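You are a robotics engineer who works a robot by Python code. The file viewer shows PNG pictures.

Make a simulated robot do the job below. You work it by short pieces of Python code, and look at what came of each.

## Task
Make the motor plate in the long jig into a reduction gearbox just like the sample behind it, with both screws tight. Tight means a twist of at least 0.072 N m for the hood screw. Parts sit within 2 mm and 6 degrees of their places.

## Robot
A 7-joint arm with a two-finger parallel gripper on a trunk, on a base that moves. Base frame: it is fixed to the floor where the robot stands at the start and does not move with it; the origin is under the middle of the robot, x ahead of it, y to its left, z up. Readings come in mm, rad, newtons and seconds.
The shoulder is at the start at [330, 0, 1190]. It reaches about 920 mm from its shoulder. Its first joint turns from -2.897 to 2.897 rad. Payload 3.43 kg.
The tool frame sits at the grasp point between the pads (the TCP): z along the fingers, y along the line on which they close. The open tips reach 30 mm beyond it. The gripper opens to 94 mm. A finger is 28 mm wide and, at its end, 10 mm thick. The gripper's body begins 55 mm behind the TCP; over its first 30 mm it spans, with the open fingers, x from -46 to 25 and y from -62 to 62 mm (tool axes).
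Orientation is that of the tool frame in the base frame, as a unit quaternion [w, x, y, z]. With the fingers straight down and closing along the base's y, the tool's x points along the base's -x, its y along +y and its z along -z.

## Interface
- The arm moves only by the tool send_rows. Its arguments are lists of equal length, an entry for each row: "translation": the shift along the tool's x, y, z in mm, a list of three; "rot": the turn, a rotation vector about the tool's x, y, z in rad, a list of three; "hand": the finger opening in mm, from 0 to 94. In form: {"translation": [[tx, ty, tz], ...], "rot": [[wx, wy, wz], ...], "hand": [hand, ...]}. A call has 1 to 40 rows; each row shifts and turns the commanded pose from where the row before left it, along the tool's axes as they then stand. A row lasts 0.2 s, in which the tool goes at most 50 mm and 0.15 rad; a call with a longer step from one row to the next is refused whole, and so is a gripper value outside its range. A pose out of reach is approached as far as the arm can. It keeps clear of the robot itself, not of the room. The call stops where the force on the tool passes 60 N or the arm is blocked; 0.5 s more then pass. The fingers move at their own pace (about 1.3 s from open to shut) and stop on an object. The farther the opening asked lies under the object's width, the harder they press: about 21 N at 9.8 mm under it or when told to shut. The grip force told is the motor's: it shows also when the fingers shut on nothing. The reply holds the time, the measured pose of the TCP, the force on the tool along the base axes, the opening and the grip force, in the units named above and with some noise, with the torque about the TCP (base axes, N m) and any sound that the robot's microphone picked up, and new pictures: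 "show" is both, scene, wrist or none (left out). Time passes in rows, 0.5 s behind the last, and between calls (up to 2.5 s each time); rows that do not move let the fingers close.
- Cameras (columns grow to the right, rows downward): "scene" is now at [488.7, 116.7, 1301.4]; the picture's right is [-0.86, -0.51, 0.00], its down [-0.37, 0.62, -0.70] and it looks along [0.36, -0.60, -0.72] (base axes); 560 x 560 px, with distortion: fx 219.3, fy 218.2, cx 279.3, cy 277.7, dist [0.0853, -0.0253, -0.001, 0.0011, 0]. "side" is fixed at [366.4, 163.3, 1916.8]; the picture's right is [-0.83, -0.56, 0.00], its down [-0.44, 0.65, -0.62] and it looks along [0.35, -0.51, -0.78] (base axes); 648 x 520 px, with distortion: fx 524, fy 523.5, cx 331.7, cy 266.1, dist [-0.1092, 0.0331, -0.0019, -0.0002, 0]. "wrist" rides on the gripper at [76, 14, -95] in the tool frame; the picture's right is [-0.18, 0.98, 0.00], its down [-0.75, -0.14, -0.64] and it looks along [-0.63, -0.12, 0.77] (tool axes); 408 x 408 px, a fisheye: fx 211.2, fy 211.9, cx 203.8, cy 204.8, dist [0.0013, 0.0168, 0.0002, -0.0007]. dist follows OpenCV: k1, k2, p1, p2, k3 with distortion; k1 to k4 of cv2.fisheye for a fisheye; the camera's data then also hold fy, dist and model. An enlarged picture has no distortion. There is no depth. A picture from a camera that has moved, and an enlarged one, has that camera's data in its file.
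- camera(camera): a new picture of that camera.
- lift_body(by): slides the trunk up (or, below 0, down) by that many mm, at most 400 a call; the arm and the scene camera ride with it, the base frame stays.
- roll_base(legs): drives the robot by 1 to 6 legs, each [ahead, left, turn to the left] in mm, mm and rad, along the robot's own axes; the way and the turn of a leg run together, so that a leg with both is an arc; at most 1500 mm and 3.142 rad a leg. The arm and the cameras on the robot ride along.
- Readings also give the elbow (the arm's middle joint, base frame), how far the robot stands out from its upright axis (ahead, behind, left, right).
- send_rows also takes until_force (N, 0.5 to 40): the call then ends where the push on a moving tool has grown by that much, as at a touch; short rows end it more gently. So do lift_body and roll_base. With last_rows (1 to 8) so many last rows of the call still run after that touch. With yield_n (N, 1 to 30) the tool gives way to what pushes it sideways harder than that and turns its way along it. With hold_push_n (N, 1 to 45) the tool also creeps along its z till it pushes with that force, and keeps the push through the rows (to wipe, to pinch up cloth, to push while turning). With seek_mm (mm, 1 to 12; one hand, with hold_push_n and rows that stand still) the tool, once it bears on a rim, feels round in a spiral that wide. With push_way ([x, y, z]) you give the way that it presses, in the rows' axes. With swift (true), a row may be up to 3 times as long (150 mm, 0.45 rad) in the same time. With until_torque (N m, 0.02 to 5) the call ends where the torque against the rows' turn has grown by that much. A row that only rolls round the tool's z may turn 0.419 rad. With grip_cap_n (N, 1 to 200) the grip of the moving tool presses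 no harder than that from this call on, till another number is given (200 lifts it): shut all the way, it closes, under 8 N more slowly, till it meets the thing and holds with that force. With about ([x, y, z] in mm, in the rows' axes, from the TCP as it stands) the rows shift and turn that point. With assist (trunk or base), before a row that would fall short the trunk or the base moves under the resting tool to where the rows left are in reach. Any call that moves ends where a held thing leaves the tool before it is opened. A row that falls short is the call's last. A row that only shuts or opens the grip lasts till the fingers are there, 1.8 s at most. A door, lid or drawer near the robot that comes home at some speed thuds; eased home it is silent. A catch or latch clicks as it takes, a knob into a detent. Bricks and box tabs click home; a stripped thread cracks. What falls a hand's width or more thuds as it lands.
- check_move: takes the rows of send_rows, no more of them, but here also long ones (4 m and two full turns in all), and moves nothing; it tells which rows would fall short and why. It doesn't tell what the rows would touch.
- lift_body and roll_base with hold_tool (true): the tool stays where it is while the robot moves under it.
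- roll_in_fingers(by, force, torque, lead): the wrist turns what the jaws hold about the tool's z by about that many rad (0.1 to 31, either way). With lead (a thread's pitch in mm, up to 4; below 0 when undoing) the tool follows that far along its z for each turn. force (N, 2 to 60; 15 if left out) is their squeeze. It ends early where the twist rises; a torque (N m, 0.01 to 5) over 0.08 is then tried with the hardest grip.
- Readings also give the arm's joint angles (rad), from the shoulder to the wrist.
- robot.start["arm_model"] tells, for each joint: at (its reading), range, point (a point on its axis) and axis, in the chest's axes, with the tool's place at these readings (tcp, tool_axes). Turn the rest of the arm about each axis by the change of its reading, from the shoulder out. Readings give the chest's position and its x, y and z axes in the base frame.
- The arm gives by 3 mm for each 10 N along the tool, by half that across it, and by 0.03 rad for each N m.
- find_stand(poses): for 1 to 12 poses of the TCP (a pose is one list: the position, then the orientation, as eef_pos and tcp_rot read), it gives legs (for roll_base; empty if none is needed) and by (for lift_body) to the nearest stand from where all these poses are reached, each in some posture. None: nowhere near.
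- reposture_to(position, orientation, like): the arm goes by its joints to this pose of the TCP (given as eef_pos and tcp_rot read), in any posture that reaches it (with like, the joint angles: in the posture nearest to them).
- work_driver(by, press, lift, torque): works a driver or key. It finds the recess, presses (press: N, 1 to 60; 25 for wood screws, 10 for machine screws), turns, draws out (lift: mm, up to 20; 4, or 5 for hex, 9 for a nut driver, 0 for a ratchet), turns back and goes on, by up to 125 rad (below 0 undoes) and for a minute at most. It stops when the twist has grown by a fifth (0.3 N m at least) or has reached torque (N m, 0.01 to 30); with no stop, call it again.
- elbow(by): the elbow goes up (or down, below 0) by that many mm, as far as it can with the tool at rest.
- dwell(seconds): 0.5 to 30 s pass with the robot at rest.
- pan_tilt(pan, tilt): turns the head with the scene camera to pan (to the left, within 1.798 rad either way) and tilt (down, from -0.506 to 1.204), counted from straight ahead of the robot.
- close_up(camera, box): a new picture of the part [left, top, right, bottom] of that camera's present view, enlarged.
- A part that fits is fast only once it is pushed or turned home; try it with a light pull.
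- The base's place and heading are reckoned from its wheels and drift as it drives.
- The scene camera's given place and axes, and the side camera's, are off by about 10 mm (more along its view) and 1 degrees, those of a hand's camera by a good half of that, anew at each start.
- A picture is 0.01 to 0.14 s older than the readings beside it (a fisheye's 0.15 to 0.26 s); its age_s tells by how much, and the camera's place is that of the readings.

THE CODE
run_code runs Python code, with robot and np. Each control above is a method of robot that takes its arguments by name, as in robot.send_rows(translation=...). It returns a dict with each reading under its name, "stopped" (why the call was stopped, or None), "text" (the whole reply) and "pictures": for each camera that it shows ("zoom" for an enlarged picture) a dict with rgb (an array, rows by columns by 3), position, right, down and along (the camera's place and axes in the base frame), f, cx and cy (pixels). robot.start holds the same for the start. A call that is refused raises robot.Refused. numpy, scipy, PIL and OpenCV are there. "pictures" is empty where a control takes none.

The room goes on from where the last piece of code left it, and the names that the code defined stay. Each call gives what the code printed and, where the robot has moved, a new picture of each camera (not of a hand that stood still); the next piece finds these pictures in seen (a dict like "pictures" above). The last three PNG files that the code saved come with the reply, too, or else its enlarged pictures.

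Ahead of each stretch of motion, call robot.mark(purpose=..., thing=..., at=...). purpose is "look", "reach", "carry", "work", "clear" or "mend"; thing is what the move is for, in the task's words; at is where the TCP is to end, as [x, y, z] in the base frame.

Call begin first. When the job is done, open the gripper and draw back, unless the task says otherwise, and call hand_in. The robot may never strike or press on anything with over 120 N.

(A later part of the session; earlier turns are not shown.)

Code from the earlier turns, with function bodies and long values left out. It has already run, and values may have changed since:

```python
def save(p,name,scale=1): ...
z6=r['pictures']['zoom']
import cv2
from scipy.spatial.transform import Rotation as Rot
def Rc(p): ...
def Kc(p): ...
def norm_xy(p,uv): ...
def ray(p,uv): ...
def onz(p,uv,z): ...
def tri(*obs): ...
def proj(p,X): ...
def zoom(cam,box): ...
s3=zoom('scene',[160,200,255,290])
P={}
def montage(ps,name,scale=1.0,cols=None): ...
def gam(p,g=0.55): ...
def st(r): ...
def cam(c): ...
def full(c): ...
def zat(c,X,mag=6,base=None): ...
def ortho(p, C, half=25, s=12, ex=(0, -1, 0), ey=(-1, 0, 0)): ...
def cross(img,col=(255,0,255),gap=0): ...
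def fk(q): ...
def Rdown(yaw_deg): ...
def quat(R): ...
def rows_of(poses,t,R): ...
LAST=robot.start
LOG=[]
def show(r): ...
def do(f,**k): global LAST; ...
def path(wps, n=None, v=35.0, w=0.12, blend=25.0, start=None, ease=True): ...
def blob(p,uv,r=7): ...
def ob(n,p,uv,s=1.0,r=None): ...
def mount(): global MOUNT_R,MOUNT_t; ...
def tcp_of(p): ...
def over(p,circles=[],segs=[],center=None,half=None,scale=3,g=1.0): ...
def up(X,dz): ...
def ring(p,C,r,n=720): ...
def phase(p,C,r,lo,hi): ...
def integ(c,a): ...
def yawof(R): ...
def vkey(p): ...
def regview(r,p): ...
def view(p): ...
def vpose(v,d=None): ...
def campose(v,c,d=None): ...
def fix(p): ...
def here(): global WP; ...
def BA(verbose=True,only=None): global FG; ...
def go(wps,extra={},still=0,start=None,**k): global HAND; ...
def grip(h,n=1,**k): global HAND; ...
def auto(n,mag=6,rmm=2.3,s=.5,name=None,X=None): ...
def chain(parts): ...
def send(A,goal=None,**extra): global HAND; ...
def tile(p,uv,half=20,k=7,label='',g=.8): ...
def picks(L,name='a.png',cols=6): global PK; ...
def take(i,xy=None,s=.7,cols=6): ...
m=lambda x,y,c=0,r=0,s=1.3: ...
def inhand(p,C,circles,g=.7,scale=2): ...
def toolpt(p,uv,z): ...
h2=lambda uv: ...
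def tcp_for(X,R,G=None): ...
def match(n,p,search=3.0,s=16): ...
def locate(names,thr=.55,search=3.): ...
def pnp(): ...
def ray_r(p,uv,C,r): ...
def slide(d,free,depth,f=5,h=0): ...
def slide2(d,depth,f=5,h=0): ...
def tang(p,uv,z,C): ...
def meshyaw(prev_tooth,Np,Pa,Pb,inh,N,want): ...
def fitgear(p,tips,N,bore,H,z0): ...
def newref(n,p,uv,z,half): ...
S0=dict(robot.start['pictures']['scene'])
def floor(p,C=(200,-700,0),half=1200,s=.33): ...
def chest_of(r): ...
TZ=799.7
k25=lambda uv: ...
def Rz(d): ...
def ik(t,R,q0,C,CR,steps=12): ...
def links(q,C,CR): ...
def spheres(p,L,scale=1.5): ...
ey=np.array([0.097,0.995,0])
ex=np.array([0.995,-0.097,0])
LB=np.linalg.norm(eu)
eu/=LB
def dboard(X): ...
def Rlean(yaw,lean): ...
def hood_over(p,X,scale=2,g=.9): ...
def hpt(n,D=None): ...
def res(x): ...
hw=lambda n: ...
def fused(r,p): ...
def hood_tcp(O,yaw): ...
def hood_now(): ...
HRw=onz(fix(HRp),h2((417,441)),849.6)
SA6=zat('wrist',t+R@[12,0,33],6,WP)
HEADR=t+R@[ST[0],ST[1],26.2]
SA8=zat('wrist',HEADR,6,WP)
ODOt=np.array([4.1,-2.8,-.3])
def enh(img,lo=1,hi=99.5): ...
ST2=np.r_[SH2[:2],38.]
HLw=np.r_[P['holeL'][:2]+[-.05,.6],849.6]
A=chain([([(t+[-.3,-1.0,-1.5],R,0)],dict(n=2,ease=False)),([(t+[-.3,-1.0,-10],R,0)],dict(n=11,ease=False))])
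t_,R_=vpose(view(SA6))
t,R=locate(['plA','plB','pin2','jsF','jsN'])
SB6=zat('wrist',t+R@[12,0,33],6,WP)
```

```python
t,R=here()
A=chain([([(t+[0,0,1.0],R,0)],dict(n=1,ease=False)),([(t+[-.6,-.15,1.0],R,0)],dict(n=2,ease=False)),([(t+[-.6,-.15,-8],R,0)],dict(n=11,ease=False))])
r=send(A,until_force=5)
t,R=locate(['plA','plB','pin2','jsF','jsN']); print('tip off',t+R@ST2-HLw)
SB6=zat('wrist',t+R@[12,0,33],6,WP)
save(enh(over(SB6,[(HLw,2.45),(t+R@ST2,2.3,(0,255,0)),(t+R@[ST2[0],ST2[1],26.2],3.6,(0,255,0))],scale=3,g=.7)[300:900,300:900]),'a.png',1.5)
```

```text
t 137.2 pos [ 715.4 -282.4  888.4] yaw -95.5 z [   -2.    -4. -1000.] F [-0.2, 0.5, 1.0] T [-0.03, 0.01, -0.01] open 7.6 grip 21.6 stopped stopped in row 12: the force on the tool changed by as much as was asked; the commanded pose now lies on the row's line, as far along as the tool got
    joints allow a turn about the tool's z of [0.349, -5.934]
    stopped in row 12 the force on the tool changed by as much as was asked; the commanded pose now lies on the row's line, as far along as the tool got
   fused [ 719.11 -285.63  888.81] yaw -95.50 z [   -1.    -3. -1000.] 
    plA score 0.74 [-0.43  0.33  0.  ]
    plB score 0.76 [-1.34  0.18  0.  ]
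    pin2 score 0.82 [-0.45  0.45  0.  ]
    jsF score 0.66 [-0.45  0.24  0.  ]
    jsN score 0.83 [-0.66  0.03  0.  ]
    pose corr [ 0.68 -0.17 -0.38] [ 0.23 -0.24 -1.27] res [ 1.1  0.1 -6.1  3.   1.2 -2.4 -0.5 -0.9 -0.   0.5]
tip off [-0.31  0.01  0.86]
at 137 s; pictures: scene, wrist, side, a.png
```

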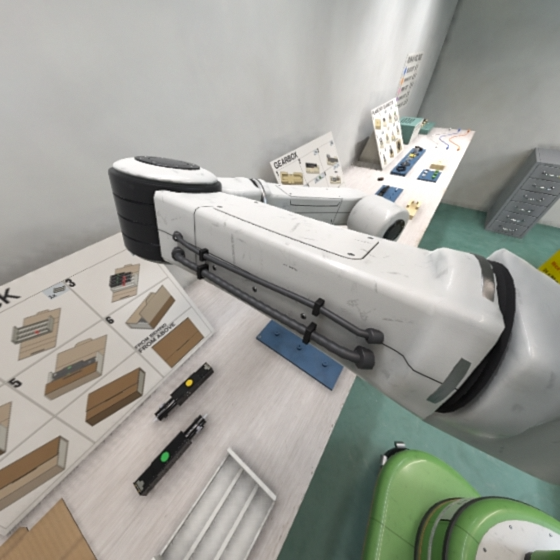

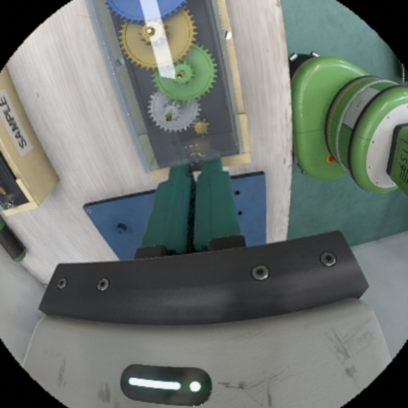

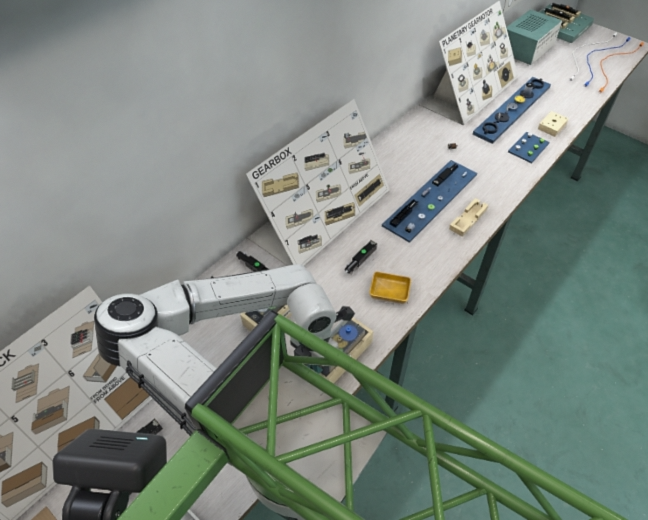

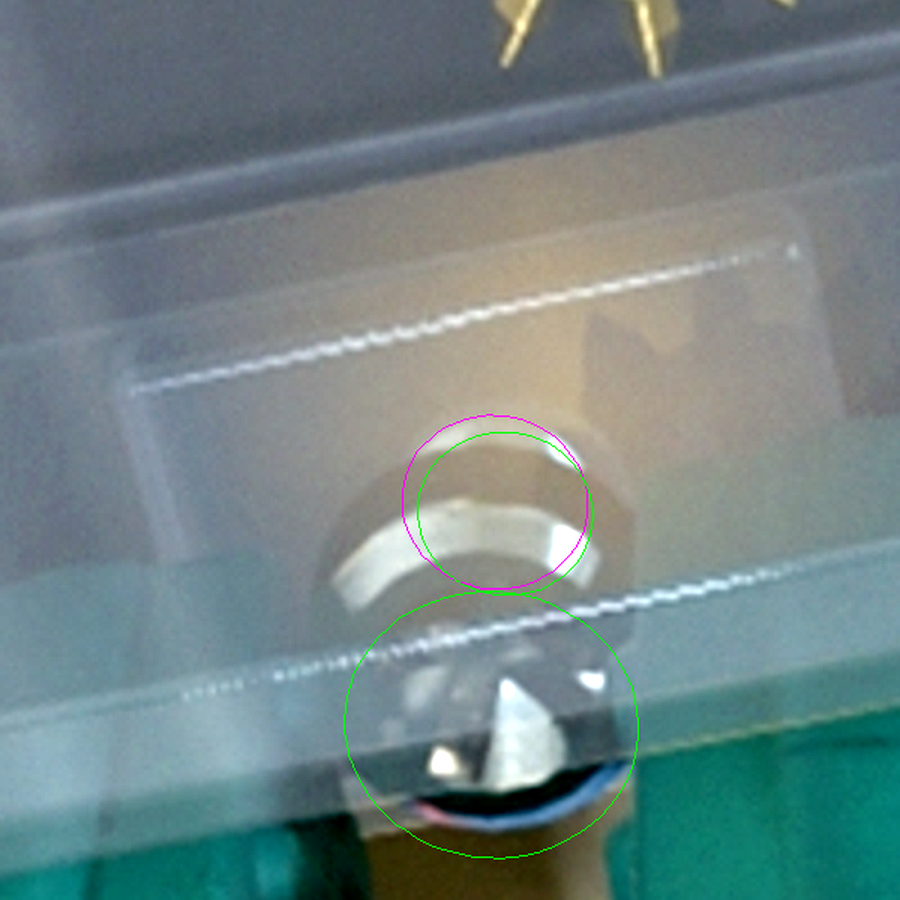

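```python
t,R=here()
robot.mark(purpose='clear',thing='second hood screw',at=list(map(float,up(t,60))))
r=grip(24)
t,R=locate(['plA','plB','pin2','jsF','jsN'])
HEADL=np.r_[HLw[:2],HEADR[2]]
SB7=zat('wrist',HEADL,6,WP)
montage([enh(over(SB7,[(HLw,2.45),(HEADL,3.6,(0,255,0))],scale=3,g=.7)[300:900,300:900]),enh(over(SA8,[(HRw,2.45),(HEADR,3.6,(0,255,0))],scale=3,g=.7)[300:900,300:900])],'a.png',1.4)
scn=full('scene'); DS=zat('scene',(1085,-290,812),4,scn); DSs=zat('side',(1085,-290,812),6)
montage([DS,DSs],'b.png',1.4)
```

```text
t 138.4 pos [ 715.7 -280.6  888.3] yaw -95.5 z [   -2.    -4. -1000.] F [-0.7, 0.2, -0.5] T [0.01, 0.01, 0.03] open 23.4 grip 0.0 stopped None
    mean force [0.43, -1.36, 0.81]
    joints allow a turn about the tool's z of [0.349, -5.934]
    plA score 0.44 [-0.7   0.61  0.  ]
    plB score 0.73 [-1.6   0.46  0.  ]
    pin2 score 0.81 [-0.68  0.75  0.  ]
    jsF score 0.64 [-0.76  0.63  0.  ]
    jsN score 0.84 [-0.87  0.38  0.  ]
    pose corr [ 1.01 -0.55 -0.22] [ 0.2  -0.34 -2.22] res [-5.5  2.8  2.2 -2.6 -0.3 -0.6  0.2  0.5]
at 138 s; pictures: scene, wrist, side, a.png, b.png
```

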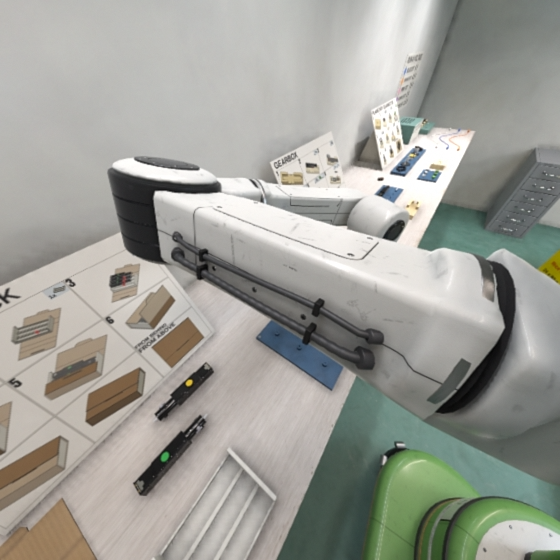

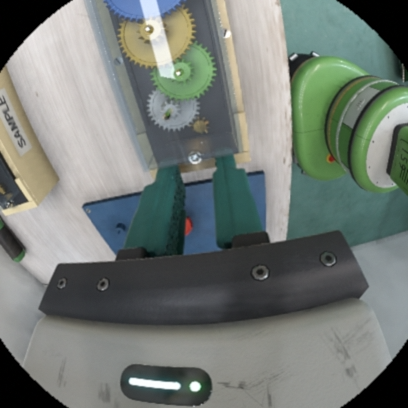

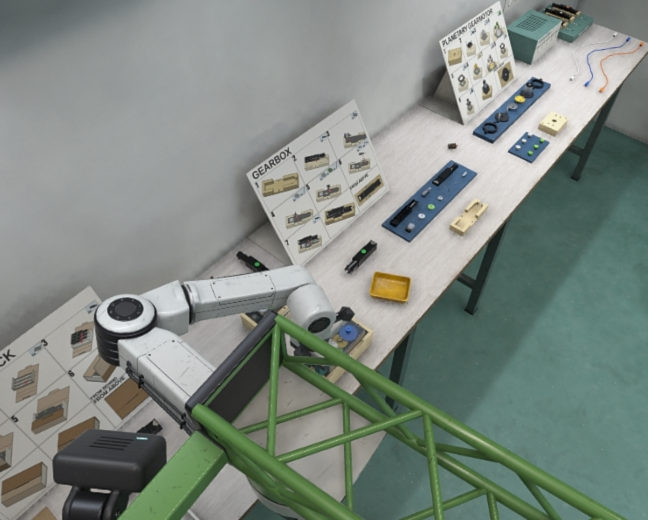

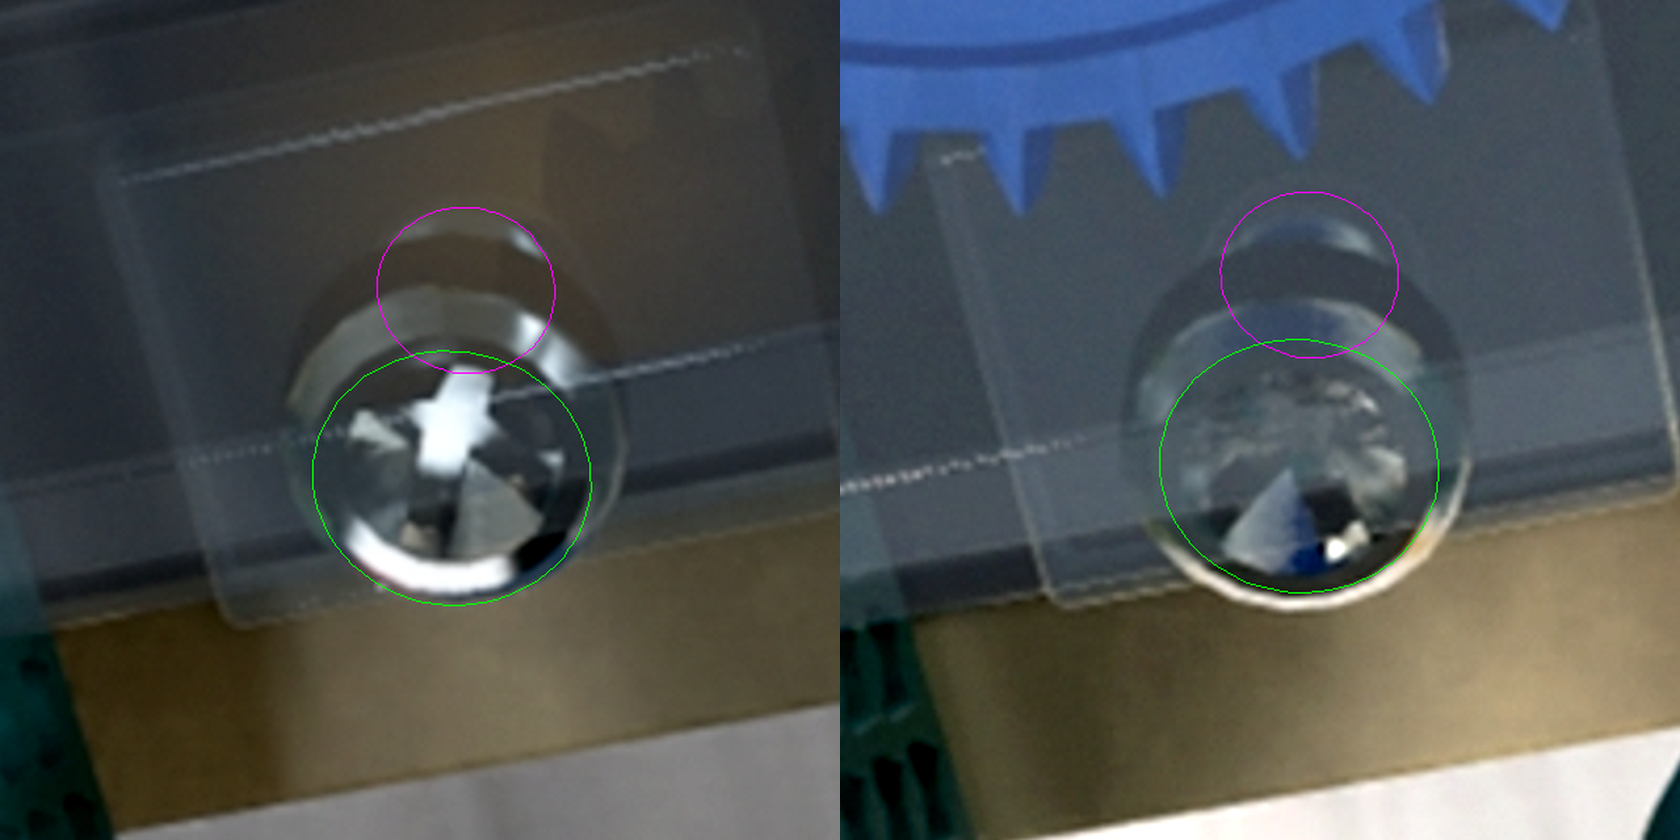

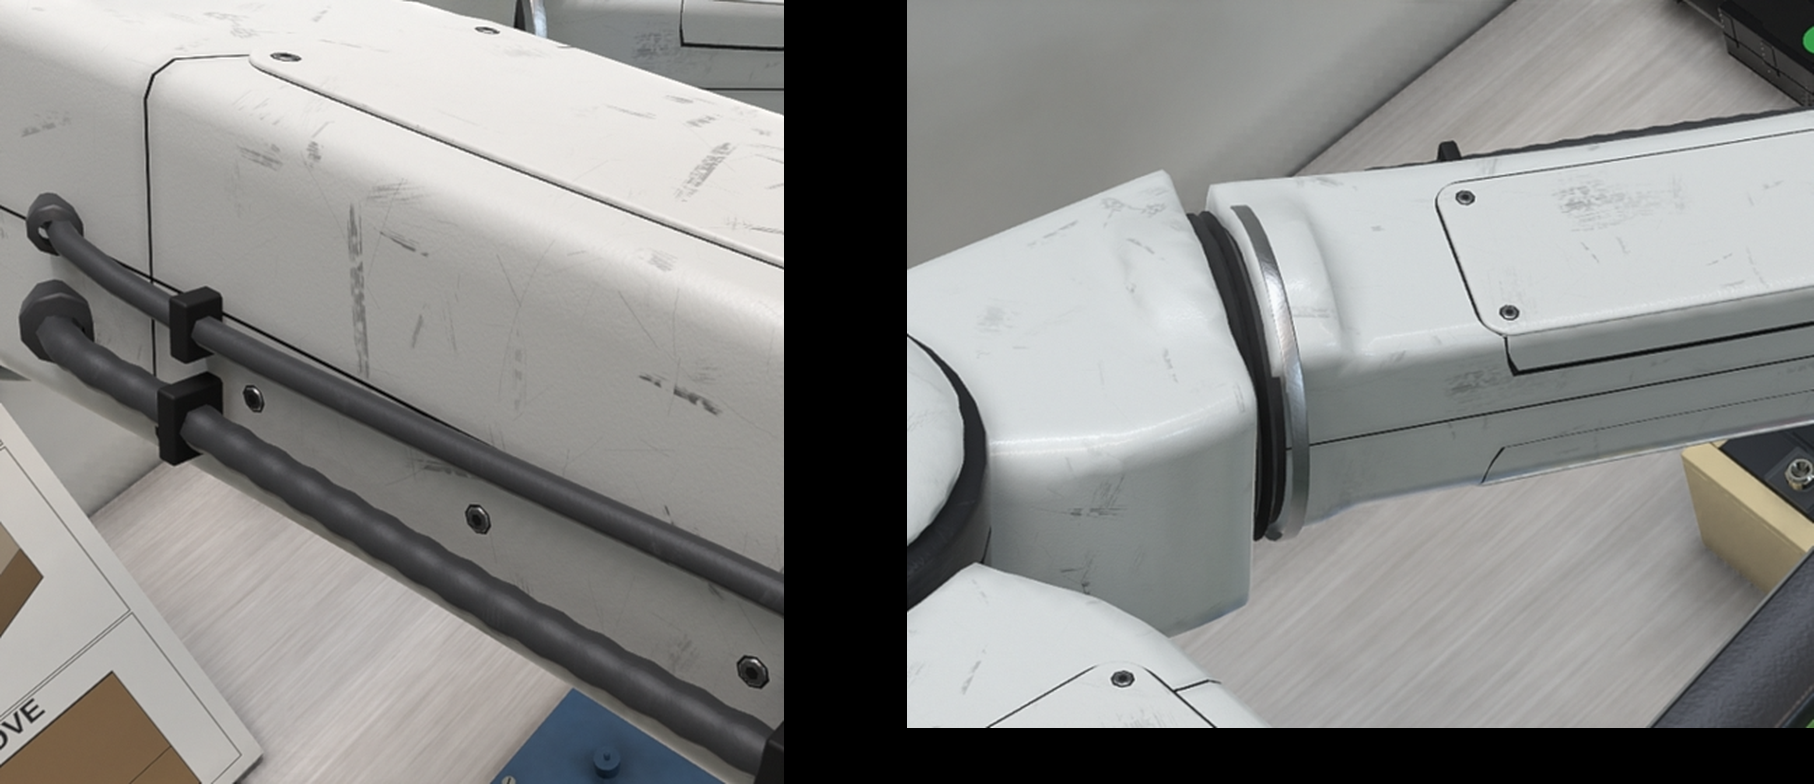

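```python
ax=P['neck']-P['tip']; print(np.linalg.norm(ax)); ax/=np.linalg.norm(ax); print(ax*100)
def strip(p,T,ax,L=(-10,230),h=25,s=6):
    q=fix(p); n=np.cross(ax,T-q['position']); n/=np.linalg.norm(n)
    A,B=np.meshgrid(np.arange(L[0]*s,L[1]*s)/s,np.arange(-h*s,h*s)/s); X=T+A[...,None]*ax+B[...,None]*n
    c=(X-q['position'])@Rc(q); im=cv2.remap(gam(p,.8),(q['f']*c[...,0]/c[...,2]+q['cx']).astype(np.float32),(q['f']*c[...,1]/c[...,2]+q['cy']).astype(np.float32),cv2.INTER_CUBIC)
    for x in range(0,L[1],10):
        u=int((x-L[0])*s); cv2.line(im,(u,h*s-6),(u,h*s+6),(255,0,255)); cv2.putText(im,str(x),(u-10,12),0,.4,(255,0,0))
    for y in (-20,-15,0,15,20): im[(h+y)*s,::4]=(255,0,255)
    return im
montage([strip(z6,P['tip'],ax),strip(s3,P['tip'],ax)],'a.png',1,1)
for n,uv,z in [('tray',(188,415),815),('tray',(155,381),815),('pack foot',(164,299),TZ),('motor',(155,328),810),('motor2',(141,367),810)]: print(n,onz(fix(S0),uv,z))
```

```text
101.04661255816696
[19.39 97.64  9.47]
tray [708.09 105.86 815.  ]
tray [816.8   94.75 815.  ]
pack foot [1000.72  -73.05  799.7 ]
motor [931.35   7.61 810.  ]
motor2 [872.92  89.23 810.  ]
at 138 s; pictures: a.png
```

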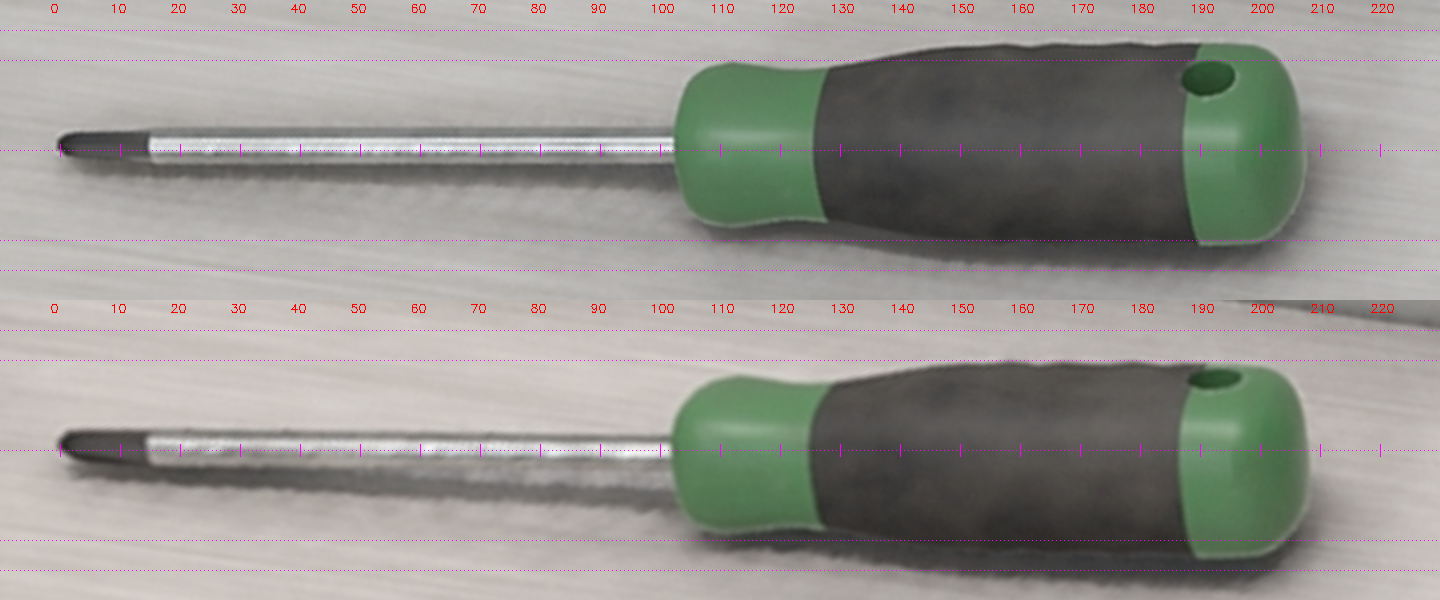

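```python
WALL0=np.array([1177.,-187,0])
def dwall(X): return (WALL0-X)@ex
def dpanel(X,corner,w):
    d=X-corner; c=corner+ey*np.clip(d@ey,0,w)+eu*np.clip(d@eu,0,LB); return np.linalg.norm(X-c)
GB=np.array([910.,-941,TZ]); PB=np.array([998.,-75,TZ])
def clear(q,C,CR):
    L=links(q,C,CR); pts=[(L['el'],65)]+[(L['f0']+(L['fe']-L['f0'])*u,45) for u in np.linspace(-.3,1,9)]+[(L['wr'],48)]
    return dict(wall=round(min(dwall(X)-r for X,r in pts)),gb=round(min(dpanel(X,GB,425)-r for X,r in pts)),pack=round(min(dpanel(X,PB,425)-r for X,r in pts)),low=round(min(X[2]-r for X,r in pts))),L
C_,CR_=chest_of(LAST); C_=C_+ODOt; C2=C_+[0,0,130]
def Rpick(ax,tilt):
    x=ax/np.linalg.norm(ax); z=np.array([0,0,-1.]); z-=x*(z@x); z/=np.linalg.norm(z); R=np.array([x,np.cross(z,x),z]).T
    return R@Rot.from_rotvec([-np.radians(tilt),0,0]).as_matrix()
GP=P['tip']+ax*158
def iks(poses,q,C):
    for t,R in poses:
        q,e=ik(t,R,q,C,CR_); c,L=clear(q,C,CR_); print(np.round(t),'q',q,'e%.3f'%e,c,'el',np.round(L['el']))
    return q
for tilt in (8,12,16):
    Rp=Rpick(ax,tilt); tp=GP-Rp[:,2]*22; print('tilt',tilt,Rp[:,2])
    q=iks([((900,-270,1000),Rdown(-8)),(tp+[-15,0,60],Rp),(tp,Rp)],LAST['joint angles'],C2)
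ax2=np.array([-0.995*.9955,0.097*.9955,.0947]); E0=np.array([661.,-10,0]); GP2=E0+ex*32; GP2[2]=GP[2]
Rq=Rpick(ax2,0); tq=GP2-Rq[:,2]*22; S177=GP2+ax2*19
Ry=lambda d:Rot.from_rotvec([0,-np.radians(d),0]).as_matrix()
q=iks([(tp+[-30,0,90],Rp),(up(tq,50),Rq),(tq,Rq),(up(tq,5),Rq@Ry(45)),(S177,Rq@Ry(90)),((690,-100,1000),Rlean(174,50)),((719,-296,1048),Rdown(174)),((705,-436,1048),Rdown(174))],q,C2)
print(Rq@Ry(90))
```

```text
tilt 8 [ 0.15  0.06 -0.99]
[ 900 -270 1000] q [-0.25  1.54  1.85  1.72 -1.49 -1.3   1.8 ] e0.000 {'wall': 159, 'gb': 287, 'pack': 220, 'low': 1157} el [ 899.   48. 1295.]
[1074. -248.  900.] q [-0.15  1.35  1.84  1.08 -1.32 -1.2   0.74] e0.000 {'wall': 30, 'gb': 231, 'pack': 96, 'low': 1054} el [ 893.    5. 1226.]
[1089. -248.  840.] q [-0.07  1.24  1.84  0.85 -1.31 -1.11  0.85] e0.000 {'wall': 20, 'gb': 222, 'pack': 72, 'low': 994} el [ 881.  -24. 1188.]
tilt 12 [ 0.22  0.05 -0.97]
[ 900 -270 1000] q [-0.25  1.54  1.85  1.72 -1.49 -1.3   1.8 ] e0.000 {'wall': 159, 'gb': 287, 'pack': 220, 'low': 1157} el [ 899.   48. 1295.]
[1073. -248.  900.] q [-0.17  1.34  1.84  1.15 -1.23 -1.17  0.66] e0.000 {'wall': 43, 'gb': 237, 'pack': 102, 'low': 1052} el [ 892.   16. 1225.]
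[1088. -248.  840.] q [-0.1   1.24  1.84  0.94 -1.21 -1.07  0.77] e0.000 {'wall': 32, 'gb': 226, 'pack': 77, 'low': 992} el [ 881.  -11. 1188.]
tilt 16 [ 0.29  0.04 -0.96]
[ 900 -270 1000] q [-0.25  1.54  1.85  1.72 -1.49 -1.3   1.8 ] e0.000 {'wall': 159, 'gb': 287, 'pack': 220, 'low': 1157} el [ 899.   48. 1295.]
[1072. -248.  900.] q [-0.2   1.34  1.84  1.23 -1.13 -1.16  0.59] e0.000 {'wall': 57, 'gb': 243, 'pack': 109, 'low': 1048} el [ 891.   25. 1223.]
[1087. -248.  840.] q [-0.14  1.24  1.84  1.02 -1.11 -1.05  0.68] e0.000 {'wall': 45, 'gb': 231, 'pack': 83, 'low': 988} el [ 881.    0. 1187.]
[1057. -248.  930.] q [-0.23  1.39  1.83  1.34 -1.14 -1.21  0.53] e0.000 {'wall': 71, 'gb': 254, 'pack': 130, 'low': 1078} el [ 894.   37. 1242.]
[695. -13. 890.] q [-1.28  1.2   2.25  2.37 -0.91 -1.46 -1.17] e0.000 {'wall': 373, 'gb': 561, 'pack': 297, 'low': 1044} el [ 655.  304. 1162.]
[695. -13. 840.] q [-1.29  1.15  2.34  2.25 -0.83 -1.38 -1.13] e0.000 {'wall': 374, 'gb': 550, 'pack': 273, 'low': 994} el [ 650.  295. 1142.]
[695. -13. 845.] q [-1.74  1.16  2.57  2.56  0.38 -1.18 -1.32] e0.472 {'wall': 489, 'gb': 623, 'pack': 394, 'low': 982} el [ 497.  315. 1142.]
[674. -11. 820.] q [-2.86  1.29  2.57  2.43  2.71 -0.5  -2.32] e1.596 {'wall': 662, 'gb': 805, 'pack': 531, 'low': 1007} el [ 202.  104. 1187.]
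[ 690 -100 1000] q [-2.86  1.09  2.57  2.57  2.86  1.02 -3.  ] e1.217 {'wall': 597, 'gb': 754, 'pack': 488, 'low': 1036} el [ 234.   95. 1120.]
[ 719 -296 1048] q [-2.86  0.69  2.57  2.57  2.86  2.01 -3.  ] e1.682 {'wall': 504, 'gb': 694, 'pack': 415, 'low': 947} el [ 334.   66. 1012.]
[ 705 -436 1048] q [-2.86  0.81  2.57  2.57  2.86  2.01 -3.  ] e2.199 {'wall': 531, 'gb': 710, 'pack': 434, 'low': 971} el [ 300.   76. 1040.]
[[-0.09  0.1   0.99]
 [ 0.01  1.   -0.1 ]
 [-1.    0.   -0.09]]
at 138 s; pictures: none, as the robot has not moved
```

```python
Rp=Rpick(ax,13); tp=GP-Rp[:,2]*22
def seq(yedge):
    E0=np.array([652+.0966*(yedge+102),yedge,0]); G2=E0+ex*32; G2[2]=GP[2]; tq=G2-Rq[:,2]*22; S=G2+ax2*19
    return [((900,-270,1000),Rdown(-8)),(tp+[-15,0,60],Rp),(tp,Rp),(tp+[-30,0,90],Rp),(up(tq,50),Rq),(tq,Rq),(up(tq,5),Rq@Ry(30)),(up(tq,0),Rq@Ry(60)),(S,Rq@Ry(90)),(up(S,60),Rq@Ry(80)),((690,-120,1000),Rlean(174,50)),((719,-296,1048),Rdown(174)),((705,-436,1048),Rdown(174))]
t,R=here()
for dz in (130,180,222):
    for ye in (-10,):
        ps=[(up(t,0),R)]+[(up(p,-dz),R_) for p,R_ in seq(ye)]
        T,W=rows_of(ps,t,R); print(dz,ye,robot.check_move(translation=T,rot=W,hand=[48]*len(T))['text'])
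```

```text
130 -10 would fall short: row 8, 9, 10, 11, 12, 13, 14 (row 8: joint 3 at its end (1 is at the shoulder); short by 0.0 mm and 0.052 rad; another posture of the arm reaches the last pose; with assist the robot looks for a place from which the rows are in reach)
180 -10 would fall short: row 8, 9, 10, 11, 12, 13 (row 8: joint 3 at its end (1 is at the shoulder); short by 1.0 mm and 0.157 rad; another posture of the arm reaches the last pose; with assist the robot looks for a place from which the rows are in reach)
222 -10 would fall short: row 8, 9, 10, 11, 12, 13, 14 (row 8: joint 3 at its end (1 is at the shoulder); short by 2.0 mm and 0.262 rad; another posture of the arm reaches the last pose; with assist the robot looks for a place from which the rows are in reach)
at 138 s; pictures: scene, wrist, side
```

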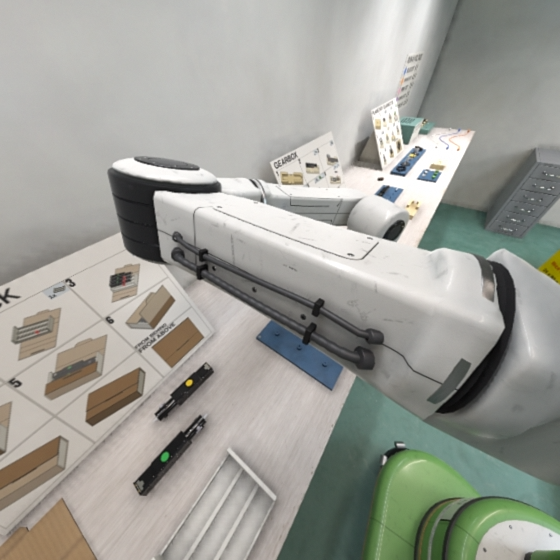

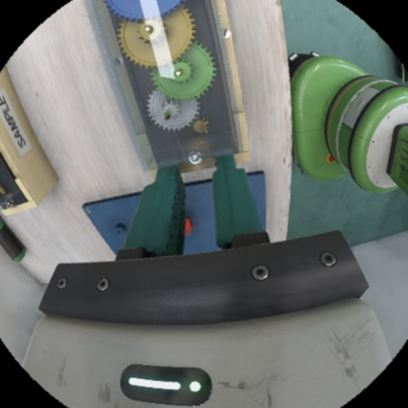

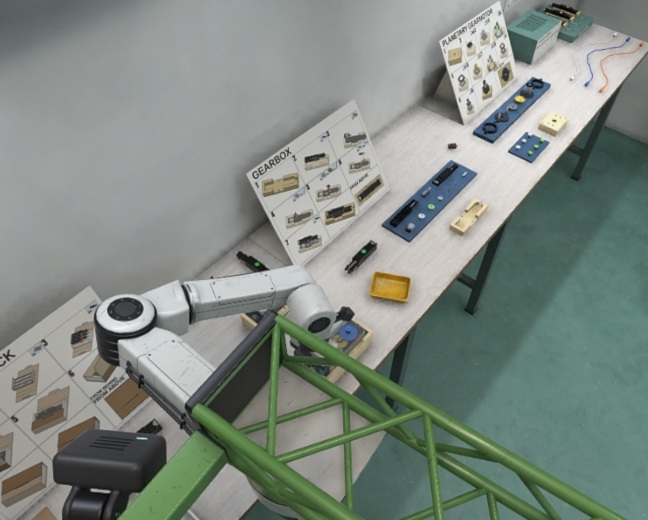

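```python
SL=np.arcsin(ax[2])
def spot(yedge,az,inside=10):
    d=np.array([np.cos(np.radians(az)),np.sin(np.radians(az)),0]); a2=-d*np.cos(SL)+[0,0,np.sin(SL)]
    S=np.array([652+.0966*(yedge+102),yedge,0])+ex*inside; S[2]=GP[2]+19*a2[2]; G2=S-a2*19; Rq=Rpick(a2,0)
    return S,G2,a2,Rq
def seq(yedge,az):
    S,G2,a2,Rq=spot(yedge,az); tq=G2-Rq[:,2]*22; y=180+az
    return [((900,-270,1000),Rdown(-8)),(tp+[-15,0,60],Rp),(tp,Rp),(tp+[-30,0,90],Rp),(up(tq,50),Rq),(tq,Rq),(up(tq,5),Rq@Ry(30)),(up(tq,0),Rq@Ry(60)),(S,Rq@Ry(90)),(up(S,60),Rq@Ry(80)),((740,-120,1000),Rlean(y,45)),((719,-296,1048),Rdown(y)),((705,-436,1048),Rdown(y))]
t,R=here()
def trial(dx,dy,dz,ye,az):
    ps=[(t,R)]+[(np.array(p)-[dx,dy,dz],R_) for p,R_ in seq(ye,az)]
    T,W=rows_of(ps,t,R); return robot.check_move(translation=T,rot=W,hand=[48]*len(T))['text'][:120]
for dx,dy,dz in [(0,0,100),(0,0,140),(-80,0,40),(-80,0,80),(-110,0,40),(-60,0,80),(0,-120,150),(0,-120,200)]:
    for ye,az in [(45,-45),(30,-25)]:
        print(dx,dy,dz,ye,az,trial(dx,dy,dz,ye,az))
```

```text
0 0 100 45 -45 would fall short: row 9, 10, 11, 12, 13, 14 (row 9: joint 1, 3 at its end (1 is at the shoulder); short by 1.0 mm and 0.
0 0 100 30 -25 would fall short: row 9, 10, 11, 12, 13, 14 (row 9: joint 3 at its end (1 is at the shoulder); short by 4.0 mm and 0.349
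0 0 140 45 -45 would fall short: row 9, 10, 11, 12, 13, 14 (row 9: joint 3 at its end (1 is at the shoulder); short by 3.0 mm and 0.244
0 0 140 30 -25 would fall short: row 9, 10, 11, 12, 13, 14 (row 9: joint 3 at its end (1 is at the shoulder); short by 5.0 mm and 0.489
-80 0 40 45 -45 would fall short: row 12, 13, 14 (row 12: joint 4 at its end (1 is at the shoulder); short by 72.0 mm and 0.175 rad; ano
-80 0 40 30 -25 would fall short: row 10, 12, 13, 14 (row 10: joint 3 at its end (1 is at the shoulder); short by 9.0 mm and 0.157 rad; 
-80 0 80 45 -45 would fall short: row 12, 13, 14 (row 12: joint 4 at its end (1 is at the shoulder); short by 32.0 mm and 0.07 rad; anot
-80 0 80 30 -25 would fall short: row 10, 11, 12, 13, 14 (row 10: joint 3 at its end (1 is at the shoulder); short by 18.0 mm and 0.332 
-110 0 40 45 -45 every row is in reach
-110 0 40 30 -25 would fall short: row 12, 13, 14 (row 12: joint 3, 4 at its end (1 is at the shoulder); short by 109.0 mm and 0.279 rad;
-60 0 80 45 -45 would fall short: row 12, 13, 14 (row 12: joint 4 at its end (1 is at the shoulder); short by 52.0 mm and 0.122 rad; ano
-60 0 80 30 -25 would fall short: row 10, 11, 12, 13, 14 (row 10: joint 3 at its end (1 is at the shoulder); short by 25.0 mm and 0.436 
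0 -120 150 45 -45 would fall short: row 13, 14 (row 13: joint 4 at its end (1 is at the shoulder); short by 162.0 mm and 0.698 rad; anothe
0 -120 150 30 -25 would fall short: row 10, 11, 12, 13, 14 (row 10: joint 1, 3 at its end (1 is at the shoulder); short by 22.0 mm and 0.4
0 -120 200 45 -45 would fall short: row 13, 14 (row 13: joint 4 at its end (1 is at the shoulder); short by 126.0 mm and 0.541 rad; anothe
0 -120 200 30 -25 would fall short: row 10, 11, 12, 13, 14 (row 10: joint 1, 3 at its end (1 is at the shoulder); short by 26.0 mm and 0.4
at 138 s; pictures: scene, wrist, side
```

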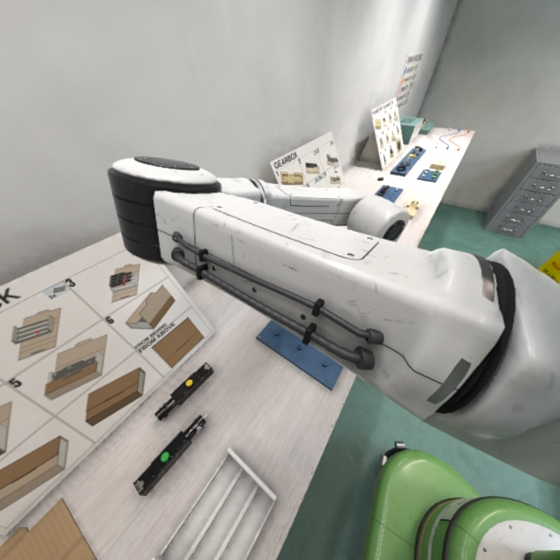

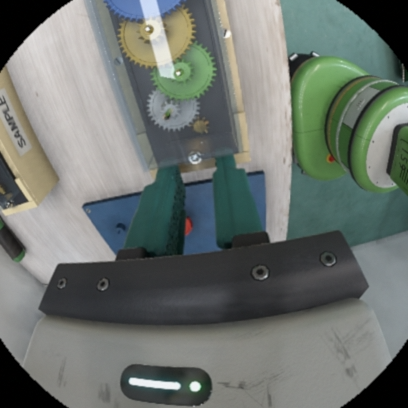

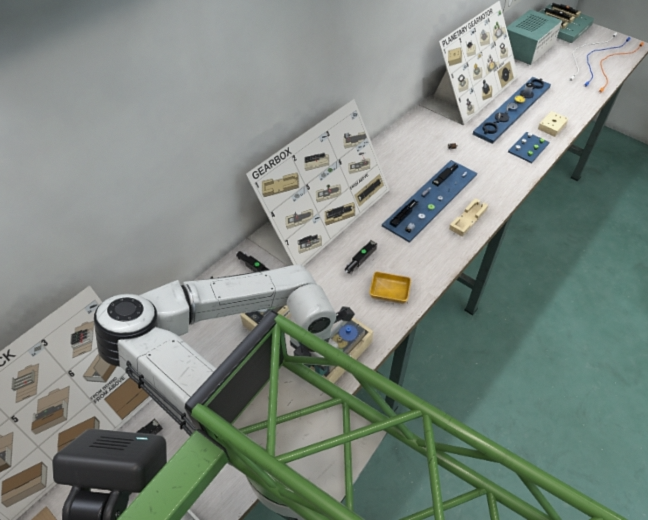

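```python
def seq(yedge,az):
    S,G2,a2,Rq=spot(yedge,az); tq=G2-Rq[:,2]*22; y=180+az
    f=[(tp,Rp),(tp+[-30,0,90],Rp),(up(tq,50),Rq),(tq,Rq),(up(tq,5),Rq@Ry(30)),(up(tq,0),Rq@Ry(60)),(S,Rq@Ry(90)),(up(S,60)+[15,-10,0],Rq@Ry(85)),((820,-110,1010),Rlean(y,45)),((719,-296,1048),Rdown(y)),((705,-436,1048),Rdown(y))]
    return [((900,-270,1000),Rdown(-8)),(tp+[-15,0,60],Rp)]+f+f[::-1][1:]
for dx,dz in [(-110,45),(-120,45),(-130,45),(-100,45)]:
    for ye,az in [(45,-45),(45,-38),(40,-32)]:
        print(dx,dz,ye,az,trial(dx,0,dz,ye,az))
C2=C_+[0,0,45]; sq=seq(45,-42)
q=iks(sq[:4],LAST['joint angles'],C2); print()
q=iks(sq[3:],q,C2+[-115,0,0])
S,G2,a2,Rq=spot(45,-42); print('tip',S-a2*177,'butt',S+a2*29,'contact inside',(S-a2*29-[652,-102,0])@ex)
Rh=Rq@Ry(90)
for c in [(25,55,-55),(25,-55,-55),(96,36,-70),(56,36,-70),(14,34,30),(14,42,-50)]: X=S+Rh@c; print(c,X,'inside',round((X-[652,-102,0])@ex,1))
```

```text
-110 45 45 -45 every row is in reach
-110 45 45 -38 every row is in reach
-110 45 40 -32 every row is in reach
-120 45 45 -45 every row is in reach
-120 45 45 -38 every row is in reach
-120 45 40 -32 every row is in reach
-130 45 45 -45 would fall short: row 4, 24 (row 4: joint 4 at its end (1 is at the shoulder); short by 10.0 mm and 0.0 rad; another pos
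-130 45 45 -38 would fall short: row 4, 24 (row 4: joint 4 at its end (1 is at the shoulder); short by 10.0 mm and 0.0 rad; another pos
-130 45 40 -32 would fall short: row 4, 24 (row 4: joint 4 at its end (1 is at the shoulder); short by 10.0 mm and 0.0 rad; another pos
-100 45 45 -45 every row is in reach
-100 45 45 -38 every row is in reach
-100 45 40 -32 every row is in reach
[ 900 -270 1000] q [-0.28  1.68  1.76  1.77 -1.65 -1.37  1.8 ] e0.000 {'wall': 159, 'gb': 287, 'pack': 215, 'low': 1157} el [ 897.   54. 1268.]
[1073. -248.  900.] q [-0.2   1.53  1.87  1.29 -1.37 -1.21  0.61] e0.000 {'wall': 46, 'gb': 239, 'pack': 100, 'low': 1051} el [ 902.   29. 1209.]
[1088. -248.  840.] q [-0.16  1.43  1.9   1.14 -1.33 -1.13  0.67] e0.000 {'wall': 33, 'gb': 227, 'pack': 73, 'low': 991} el [ 899.   11. 1170.]
[1058. -248.  930.] q [-0.23  1.59  1.85  1.38 -1.39 -1.25  0.56] e0.000 {'wall': 59, 'gb': 249, 'pack': 123, 'low': 1081} el [ 901.   38. 1229.]

[1058. -248.  930.] q [-0.07  1.51  1.79  0.81 -1.47 -1.23  0.99] e0.000 {'wall': 76, 'gb': 249, 'pack': 127, 'low': 1081} el [ 788.  -23. 1203.]
[692.  30. 890.] q [-1.1   1.6   2.04  2.22 -1.33 -1.27 -0.42] e0.000 {'wall': 387, 'gb': 600, 'pack': 310, 'low': 1046} el [ 614.  306. 1226.]
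[692.  30. 840.] q [-1.08  1.51  2.13  2.15 -1.23 -1.23 -0.42] e0.000 {'wall': 387, 'gb': 586, 'pack': 286, 'low': 996} el [ 618.  300. 1191.]
[692.  30. 845.] q [-1.47  1.47  2.18  2.31 -0.92 -0.8  -0.31] e0.000 {'wall': 476, 'gb': 676, 'pack': 363, 'low': 984} el [ 485.  350. 1173.]
[692.  30. 840.] q [-1.7   1.42  2.39  2.2  -0.75 -0.1  -0.15] e0.000 {'wall': 551, 'gb': 732, 'pack': 395, 'low': 911} el [ 394.  351. 1150.]
[676.  44. 820.] q [-1.79  1.26  2.56  1.88 -0.52  0.65 -0.19] e0.000 {'wall': 601, 'gb': 772, 'pack': 415, 'low': 792} el [ 363.  329. 1091.]
[691.  34. 880.] q [-1.78  1.39  2.47  2.1  -0.63  0.44 -0.18] e0.000 {'wall': 583, 'gb': 761, 'pack': 412, 'low': 869} el [ 364.  345. 1137.]
[ 820 -110 1010] q [-1.15  1.21  1.56  2.3  -1.   -1.08 -0.42] e0.000 {'wall': 384, 'gb': 592, 'pack': 348, 'low': 1039} el [ 592.  292. 1104.]
[ 719 -296 1048] q [-0.19  1.44  1.41  1.9  -1.5  -1.76 -0.96] e0.000 {'wall': 328, 'gb': 389, 'pack': 310, 'low': 1127} el [ 786.   21. 1192.]
[ 705 -436 1048] q [ 0.19  1.48  1.41  1.53 -1.47 -1.73 -0.97] e0.000 {'wall': 327, 'gb': 346, 'pack': 329, 'low': 1140} el [ 774. -117. 1205.]
[ 719 -296 1048] q [-0.19  1.44  1.41  1.9  -1.5  -1.76 -0.96] e0.000 {'wall': 328, 'gb': 389, 'pack': 310, 'low': 1127} el [ 786.   21. 1192.]
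[ 820 -110 1010] q [-1.15  1.19  1.55  2.3  -1.   -1.1  -0.41] e0.000 {'wall': 384, 'gb': 592, 'pack': 348, 'low': 1033} el [ 590.  290. 1098.]
[691.  34. 880.] q [-1.71  1.42  2.53  2.07 -0.79  0.51 -0.03] e0.000 {'wall': 583, 'gb': 761, 'pack': 411, 'low': 869} el [ 387.  351. 1149.]
[676.  44. 820.] q [-1.75  1.28  2.57  1.87 -0.59  0.68 -0.13] e0.043 {'wall': 595, 'gb': 770, 'pack': 409, 'low': 795} el [ 375.  333. 1096.]
[692.  30. 840.] q [-1.71  1.41  2.4   2.19 -0.84 -0.09 -0.04] e0.000 {'wall': 554, 'gb': 732, 'pack': 396, 'low': 911} el [ 391.  351. 1147.]
[692.  30. 845.] q [-1.52  1.4   2.15  2.3  -0.94 -0.86 -0.22] e0.000 {'wall': 480, 'gb': 676, 'pack': 364, 'low': 984} el [ 464.  349. 1151.]
[692.  30. 840.] q [-1.13  1.44  2.08  2.15 -1.2  -1.32 -0.38] e0.000 {'wall': 388, 'gb': 586, 'pack': 287, 'low': 996} el [ 601.  306. 1166.]
[692.  30. 890.] q [-1.15  1.52  1.99  2.22 -1.3  -1.37 -0.39] e0.000 {'wall': 388, 'gb': 601, 'pack': 311, 'low': 1046} el [ 599.  312. 1198.]
[1058. -248.  930.] q [-0.07  1.48  1.72  0.81 -1.4  -1.26  0.99] e0.000 {'wall': 76, 'gb': 249, 'pack': 127, 'low': 1081} el [ 788.  -21. 1196.]
[1088. -248.  840.] q [ 0.14  1.32  1.67  0.29 -1.43 -1.1   1.28] e0.000 {'wall': 61, 'gb': 227, 'pack': 84, 'low': 991} el [ 766.  -99. 1136.]
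tip [807.1  -73.87 803.51] butt [654.7   63.35 823.03] contact inside 33.08535866694272
(25, 55, -55) [670.5  123.12 800.6 ] inside -3.4
(25, -55, -55) [596.9   41.38 800.6 ] inside -68.7
(96, 36, -70) [641.69 123.5  731.34] inside -32.1
(56, 36, -70) [644.51 120.96 771.16] inside -29.1
(14, 34, 30) [720.11  50.2  803.5 ] inside 53.0
(14, 42, -50) [666.28 109.44 811.08] inside -6.3
at 138 s; pictures: scene, wrist, side
```

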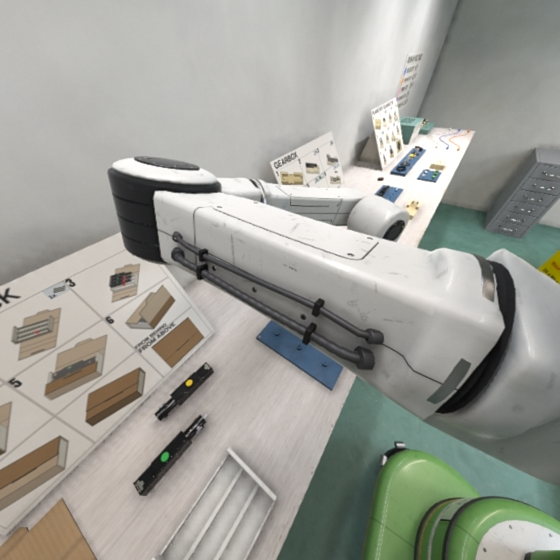

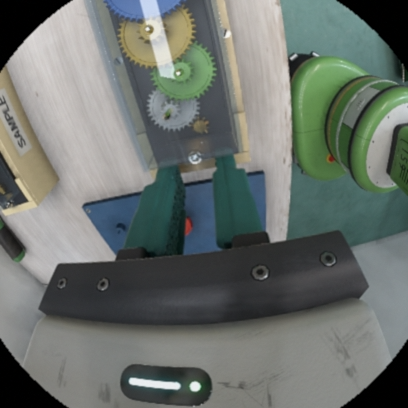

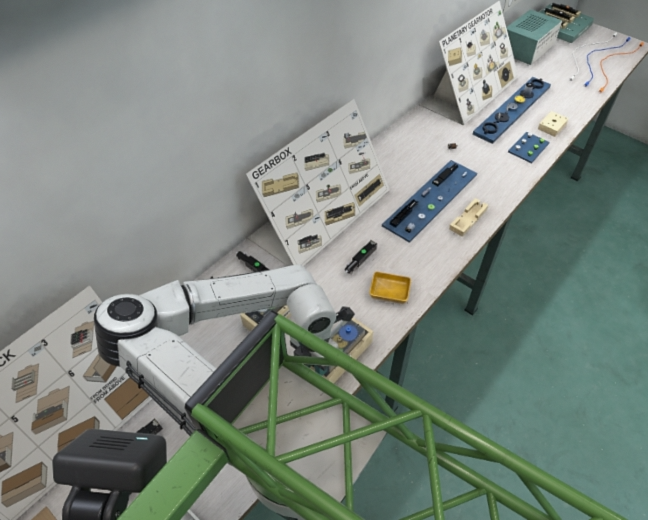

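```python
for dx,dz in [(-110,0),(-120,0),(-130,0),(-140,0)]:
    for ye,az in [(48,-40),(40,-32)]:
        print(dx,dz,ye,az,trial(dx,0,dz,ye,az))
sq=seq(48,-40)
q=iks(sq[:4],LAST['joint angles'],C_); print()
q=iks(sq[3:],q,C_+[-120,0,0])
```

```text
-110 0 48 -40 every row is in reach
-110 0 40 -32 every row is in reach
-120 0 48 -40 every row is in reach
-120 0 40 -32 every row is in reach
-130 0 48 -40 every row is in reach
-130 0 40 -32 every row is in reach
-140 0 48 -40 would fall short: row 4, 24 (row 4: joint 4 at its end (1 is at the shoulder); short by 7.0 mm and 0.0 rad; another post
-140 0 40 -32 would fall short: row 4, 24 (row 4: joint 4 at its end (1 is at the shoulder); short by 7.0 mm and 0.0 rad; another post
[ 900 -270 1000] q [-0.29  1.76  1.7   1.78 -1.73 -1.41  1.82] e0.000 {'wall': 159, 'gb': 288, 'pack': 214, 'low': 1157} el [ 893.   57. 1253.]
[1073. -248.  900.] q [-0.21  1.64  1.88  1.33 -1.46 -1.23  0.61] e0.000 {'wall': 46, 'gb': 239, 'pack': 100, 'low': 1051} el [ 902.   32. 1201.]
[1088. -248.  840.] q [-0.17  1.53  1.93  1.21 -1.41 -1.15  0.65] e0.000 {'wall': 32, 'gb': 227, 'pack': 72, 'low': 991} el [ 903.   17. 1162.]
[1058. -248.  930.] q [-0.23  1.69  1.85  1.41 -1.49 -1.26  0.57] e0.000 {'wall': 59, 'gb': 249, 'pack': 122, 'low': 1081} el [ 900.   40. 1222.]

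[1058. -248.  930.] q [-0.07  1.6   1.82  0.81 -1.56 -1.26  1.  ] e0.000 {'wall': 77, 'gb': 249, 'pack': 127, 'low': 1081} el [ 785.  -22. 1188.]
[693.  34. 890.] q [-1.11  1.73  1.99  2.25 -1.47 -1.23 -0.42] e0.000 {'wall': 387, 'gb': 604, 'pack': 311, 'low': 1046} el [ 607.  303. 1234.]
[693.  34. 840.] q [-1.07  1.64  2.09  2.19 -1.36 -1.2  -0.44] e0.000 {'wall': 387, 'gb': 589, 'pack': 285, 'low': 996} el [ 617.  300. 1197.]
[693.  34. 845.] q [-1.46  1.57  2.1   2.37 -1.01 -0.81 -0.38] e0.000 {'wall': 477, 'gb': 678, 'pack': 364, 'low': 984} el [ 486.  354. 1170.]
[693.  34. 840.] q [-1.74  1.48  2.3   2.3  -0.79 -0.18 -0.2 ] e0.000 {'wall': 554, 'gb': 733, 'pack': 399, 'low': 911} el [ 377.  355. 1130.]
[676.  47. 820.] q [-1.84  1.33  2.5   2.02 -0.55  0.56 -0.21] e0.000 {'wall': 607, 'gb': 772, 'pack': 421, 'low': 792} el [ 338.  335. 1071.]
[691.  37. 880.] q [-1.84  1.45  2.39  2.22 -0.67  0.35 -0.2 ] e0.000 {'wall': 588, 'gb': 761, 'pack': 418, 'low': 869} el [ 340.  347. 1116.]
[ 820 -110 1010] q [-1.1   1.31  1.46  2.32 -1.08 -1.13 -0.52] e0.000 {'wall': 387, 'gb': 591, 'pack': 352, 'low': 1034} el [ 608.  293. 1099.]
[ 719 -296 1048] q [-0.19  1.59  1.41  1.87 -1.64 -1.72 -0.99] e0.000 {'wall': 331, 'gb': 389, 'pack': 319, 'low': 1136} el [ 783.   24. 1201.]
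[ 705 -436 1048] q [ 0.18  1.62  1.45  1.5  -1.61 -1.7  -0.99] e0.000 {'wall': 331, 'gb': 346, 'pack': 336, 'low': 1145} el [ 769. -115. 1210.]
[ 719 -296 1048] q [-0.19  1.59  1.41  1.87 -1.64 -1.72 -0.99] e0.000 {'wall': 331, 'gb': 389, 'pack': 319, 'low': 1137} el [ 783.   24. 1202.]
[ 820 -110 1010] q [-1.1   1.3   1.45  2.32 -1.08 -1.14 -0.52] e0.000 {'wall': 387, 'gb': 591, 'pack': 352, 'low': 1030} el [ 607.  292. 1095.]
[691.  37. 880.] q [-1.77  1.49  2.45  2.19 -0.84  0.43 -0.04] e0.000 {'wall': 589, 'gb': 761, 'pack': 416, 'low': 869} el [ 361.  353. 1128.]
[676.  47. 820.] q [-1.77  1.37  2.56  1.99 -0.71  0.63 -0.07] e0.000 {'wall': 607, 'gb': 772, 'pack': 421, 'low': 792} el [ 363.  343. 1082.]
[693.  34. 840.] q [-1.78  1.44  2.31  2.28 -0.98 -0.18  0.04] e0.000 {'wall': 561, 'gb': 733, 'pack': 401, 'low': 911} el [ 363.  351. 1117.]
[693.  34. 845.] q [-1.55  1.44  2.03  2.37 -1.04 -0.94 -0.23] e0.000 {'wall': 482, 'gb': 678, 'pack': 367, 'low': 984} el [ 451.  354. 1122.]
[693.  34. 840.] q [-1.15  1.5   1.99  2.2  -1.3  -1.36 -0.39] e0.000 {'wall': 388, 'gb': 589, 'pack': 287, 'low': 996} el [ 592.  313. 1149.]
[693.  34. 890.] q [-1.17  1.58  1.89  2.25 -1.41 -1.41 -0.4 ] e0.000 {'wall': 388, 'gb': 604, 'pack': 311, 'low': 1046} el [ 589.  317. 1181.]
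[1058. -248.  930.] q [-0.08  1.55  1.7   0.82 -1.44 -1.32  1.01] e0.000 {'wall': 77, 'gb': 249, 'pack': 127, 'low': 1081} el [ 784.  -20. 1175.]
[1088. -248.  840.] q [ 0.09  1.39  1.69  0.41 -1.44 -1.17  1.22] e0.000 {'wall': 58, 'gb': 227, 'pack': 84, 'low': 991} el [ 771.  -80. 1117.]
at 138 s; pictures: scene, wrist, side
```

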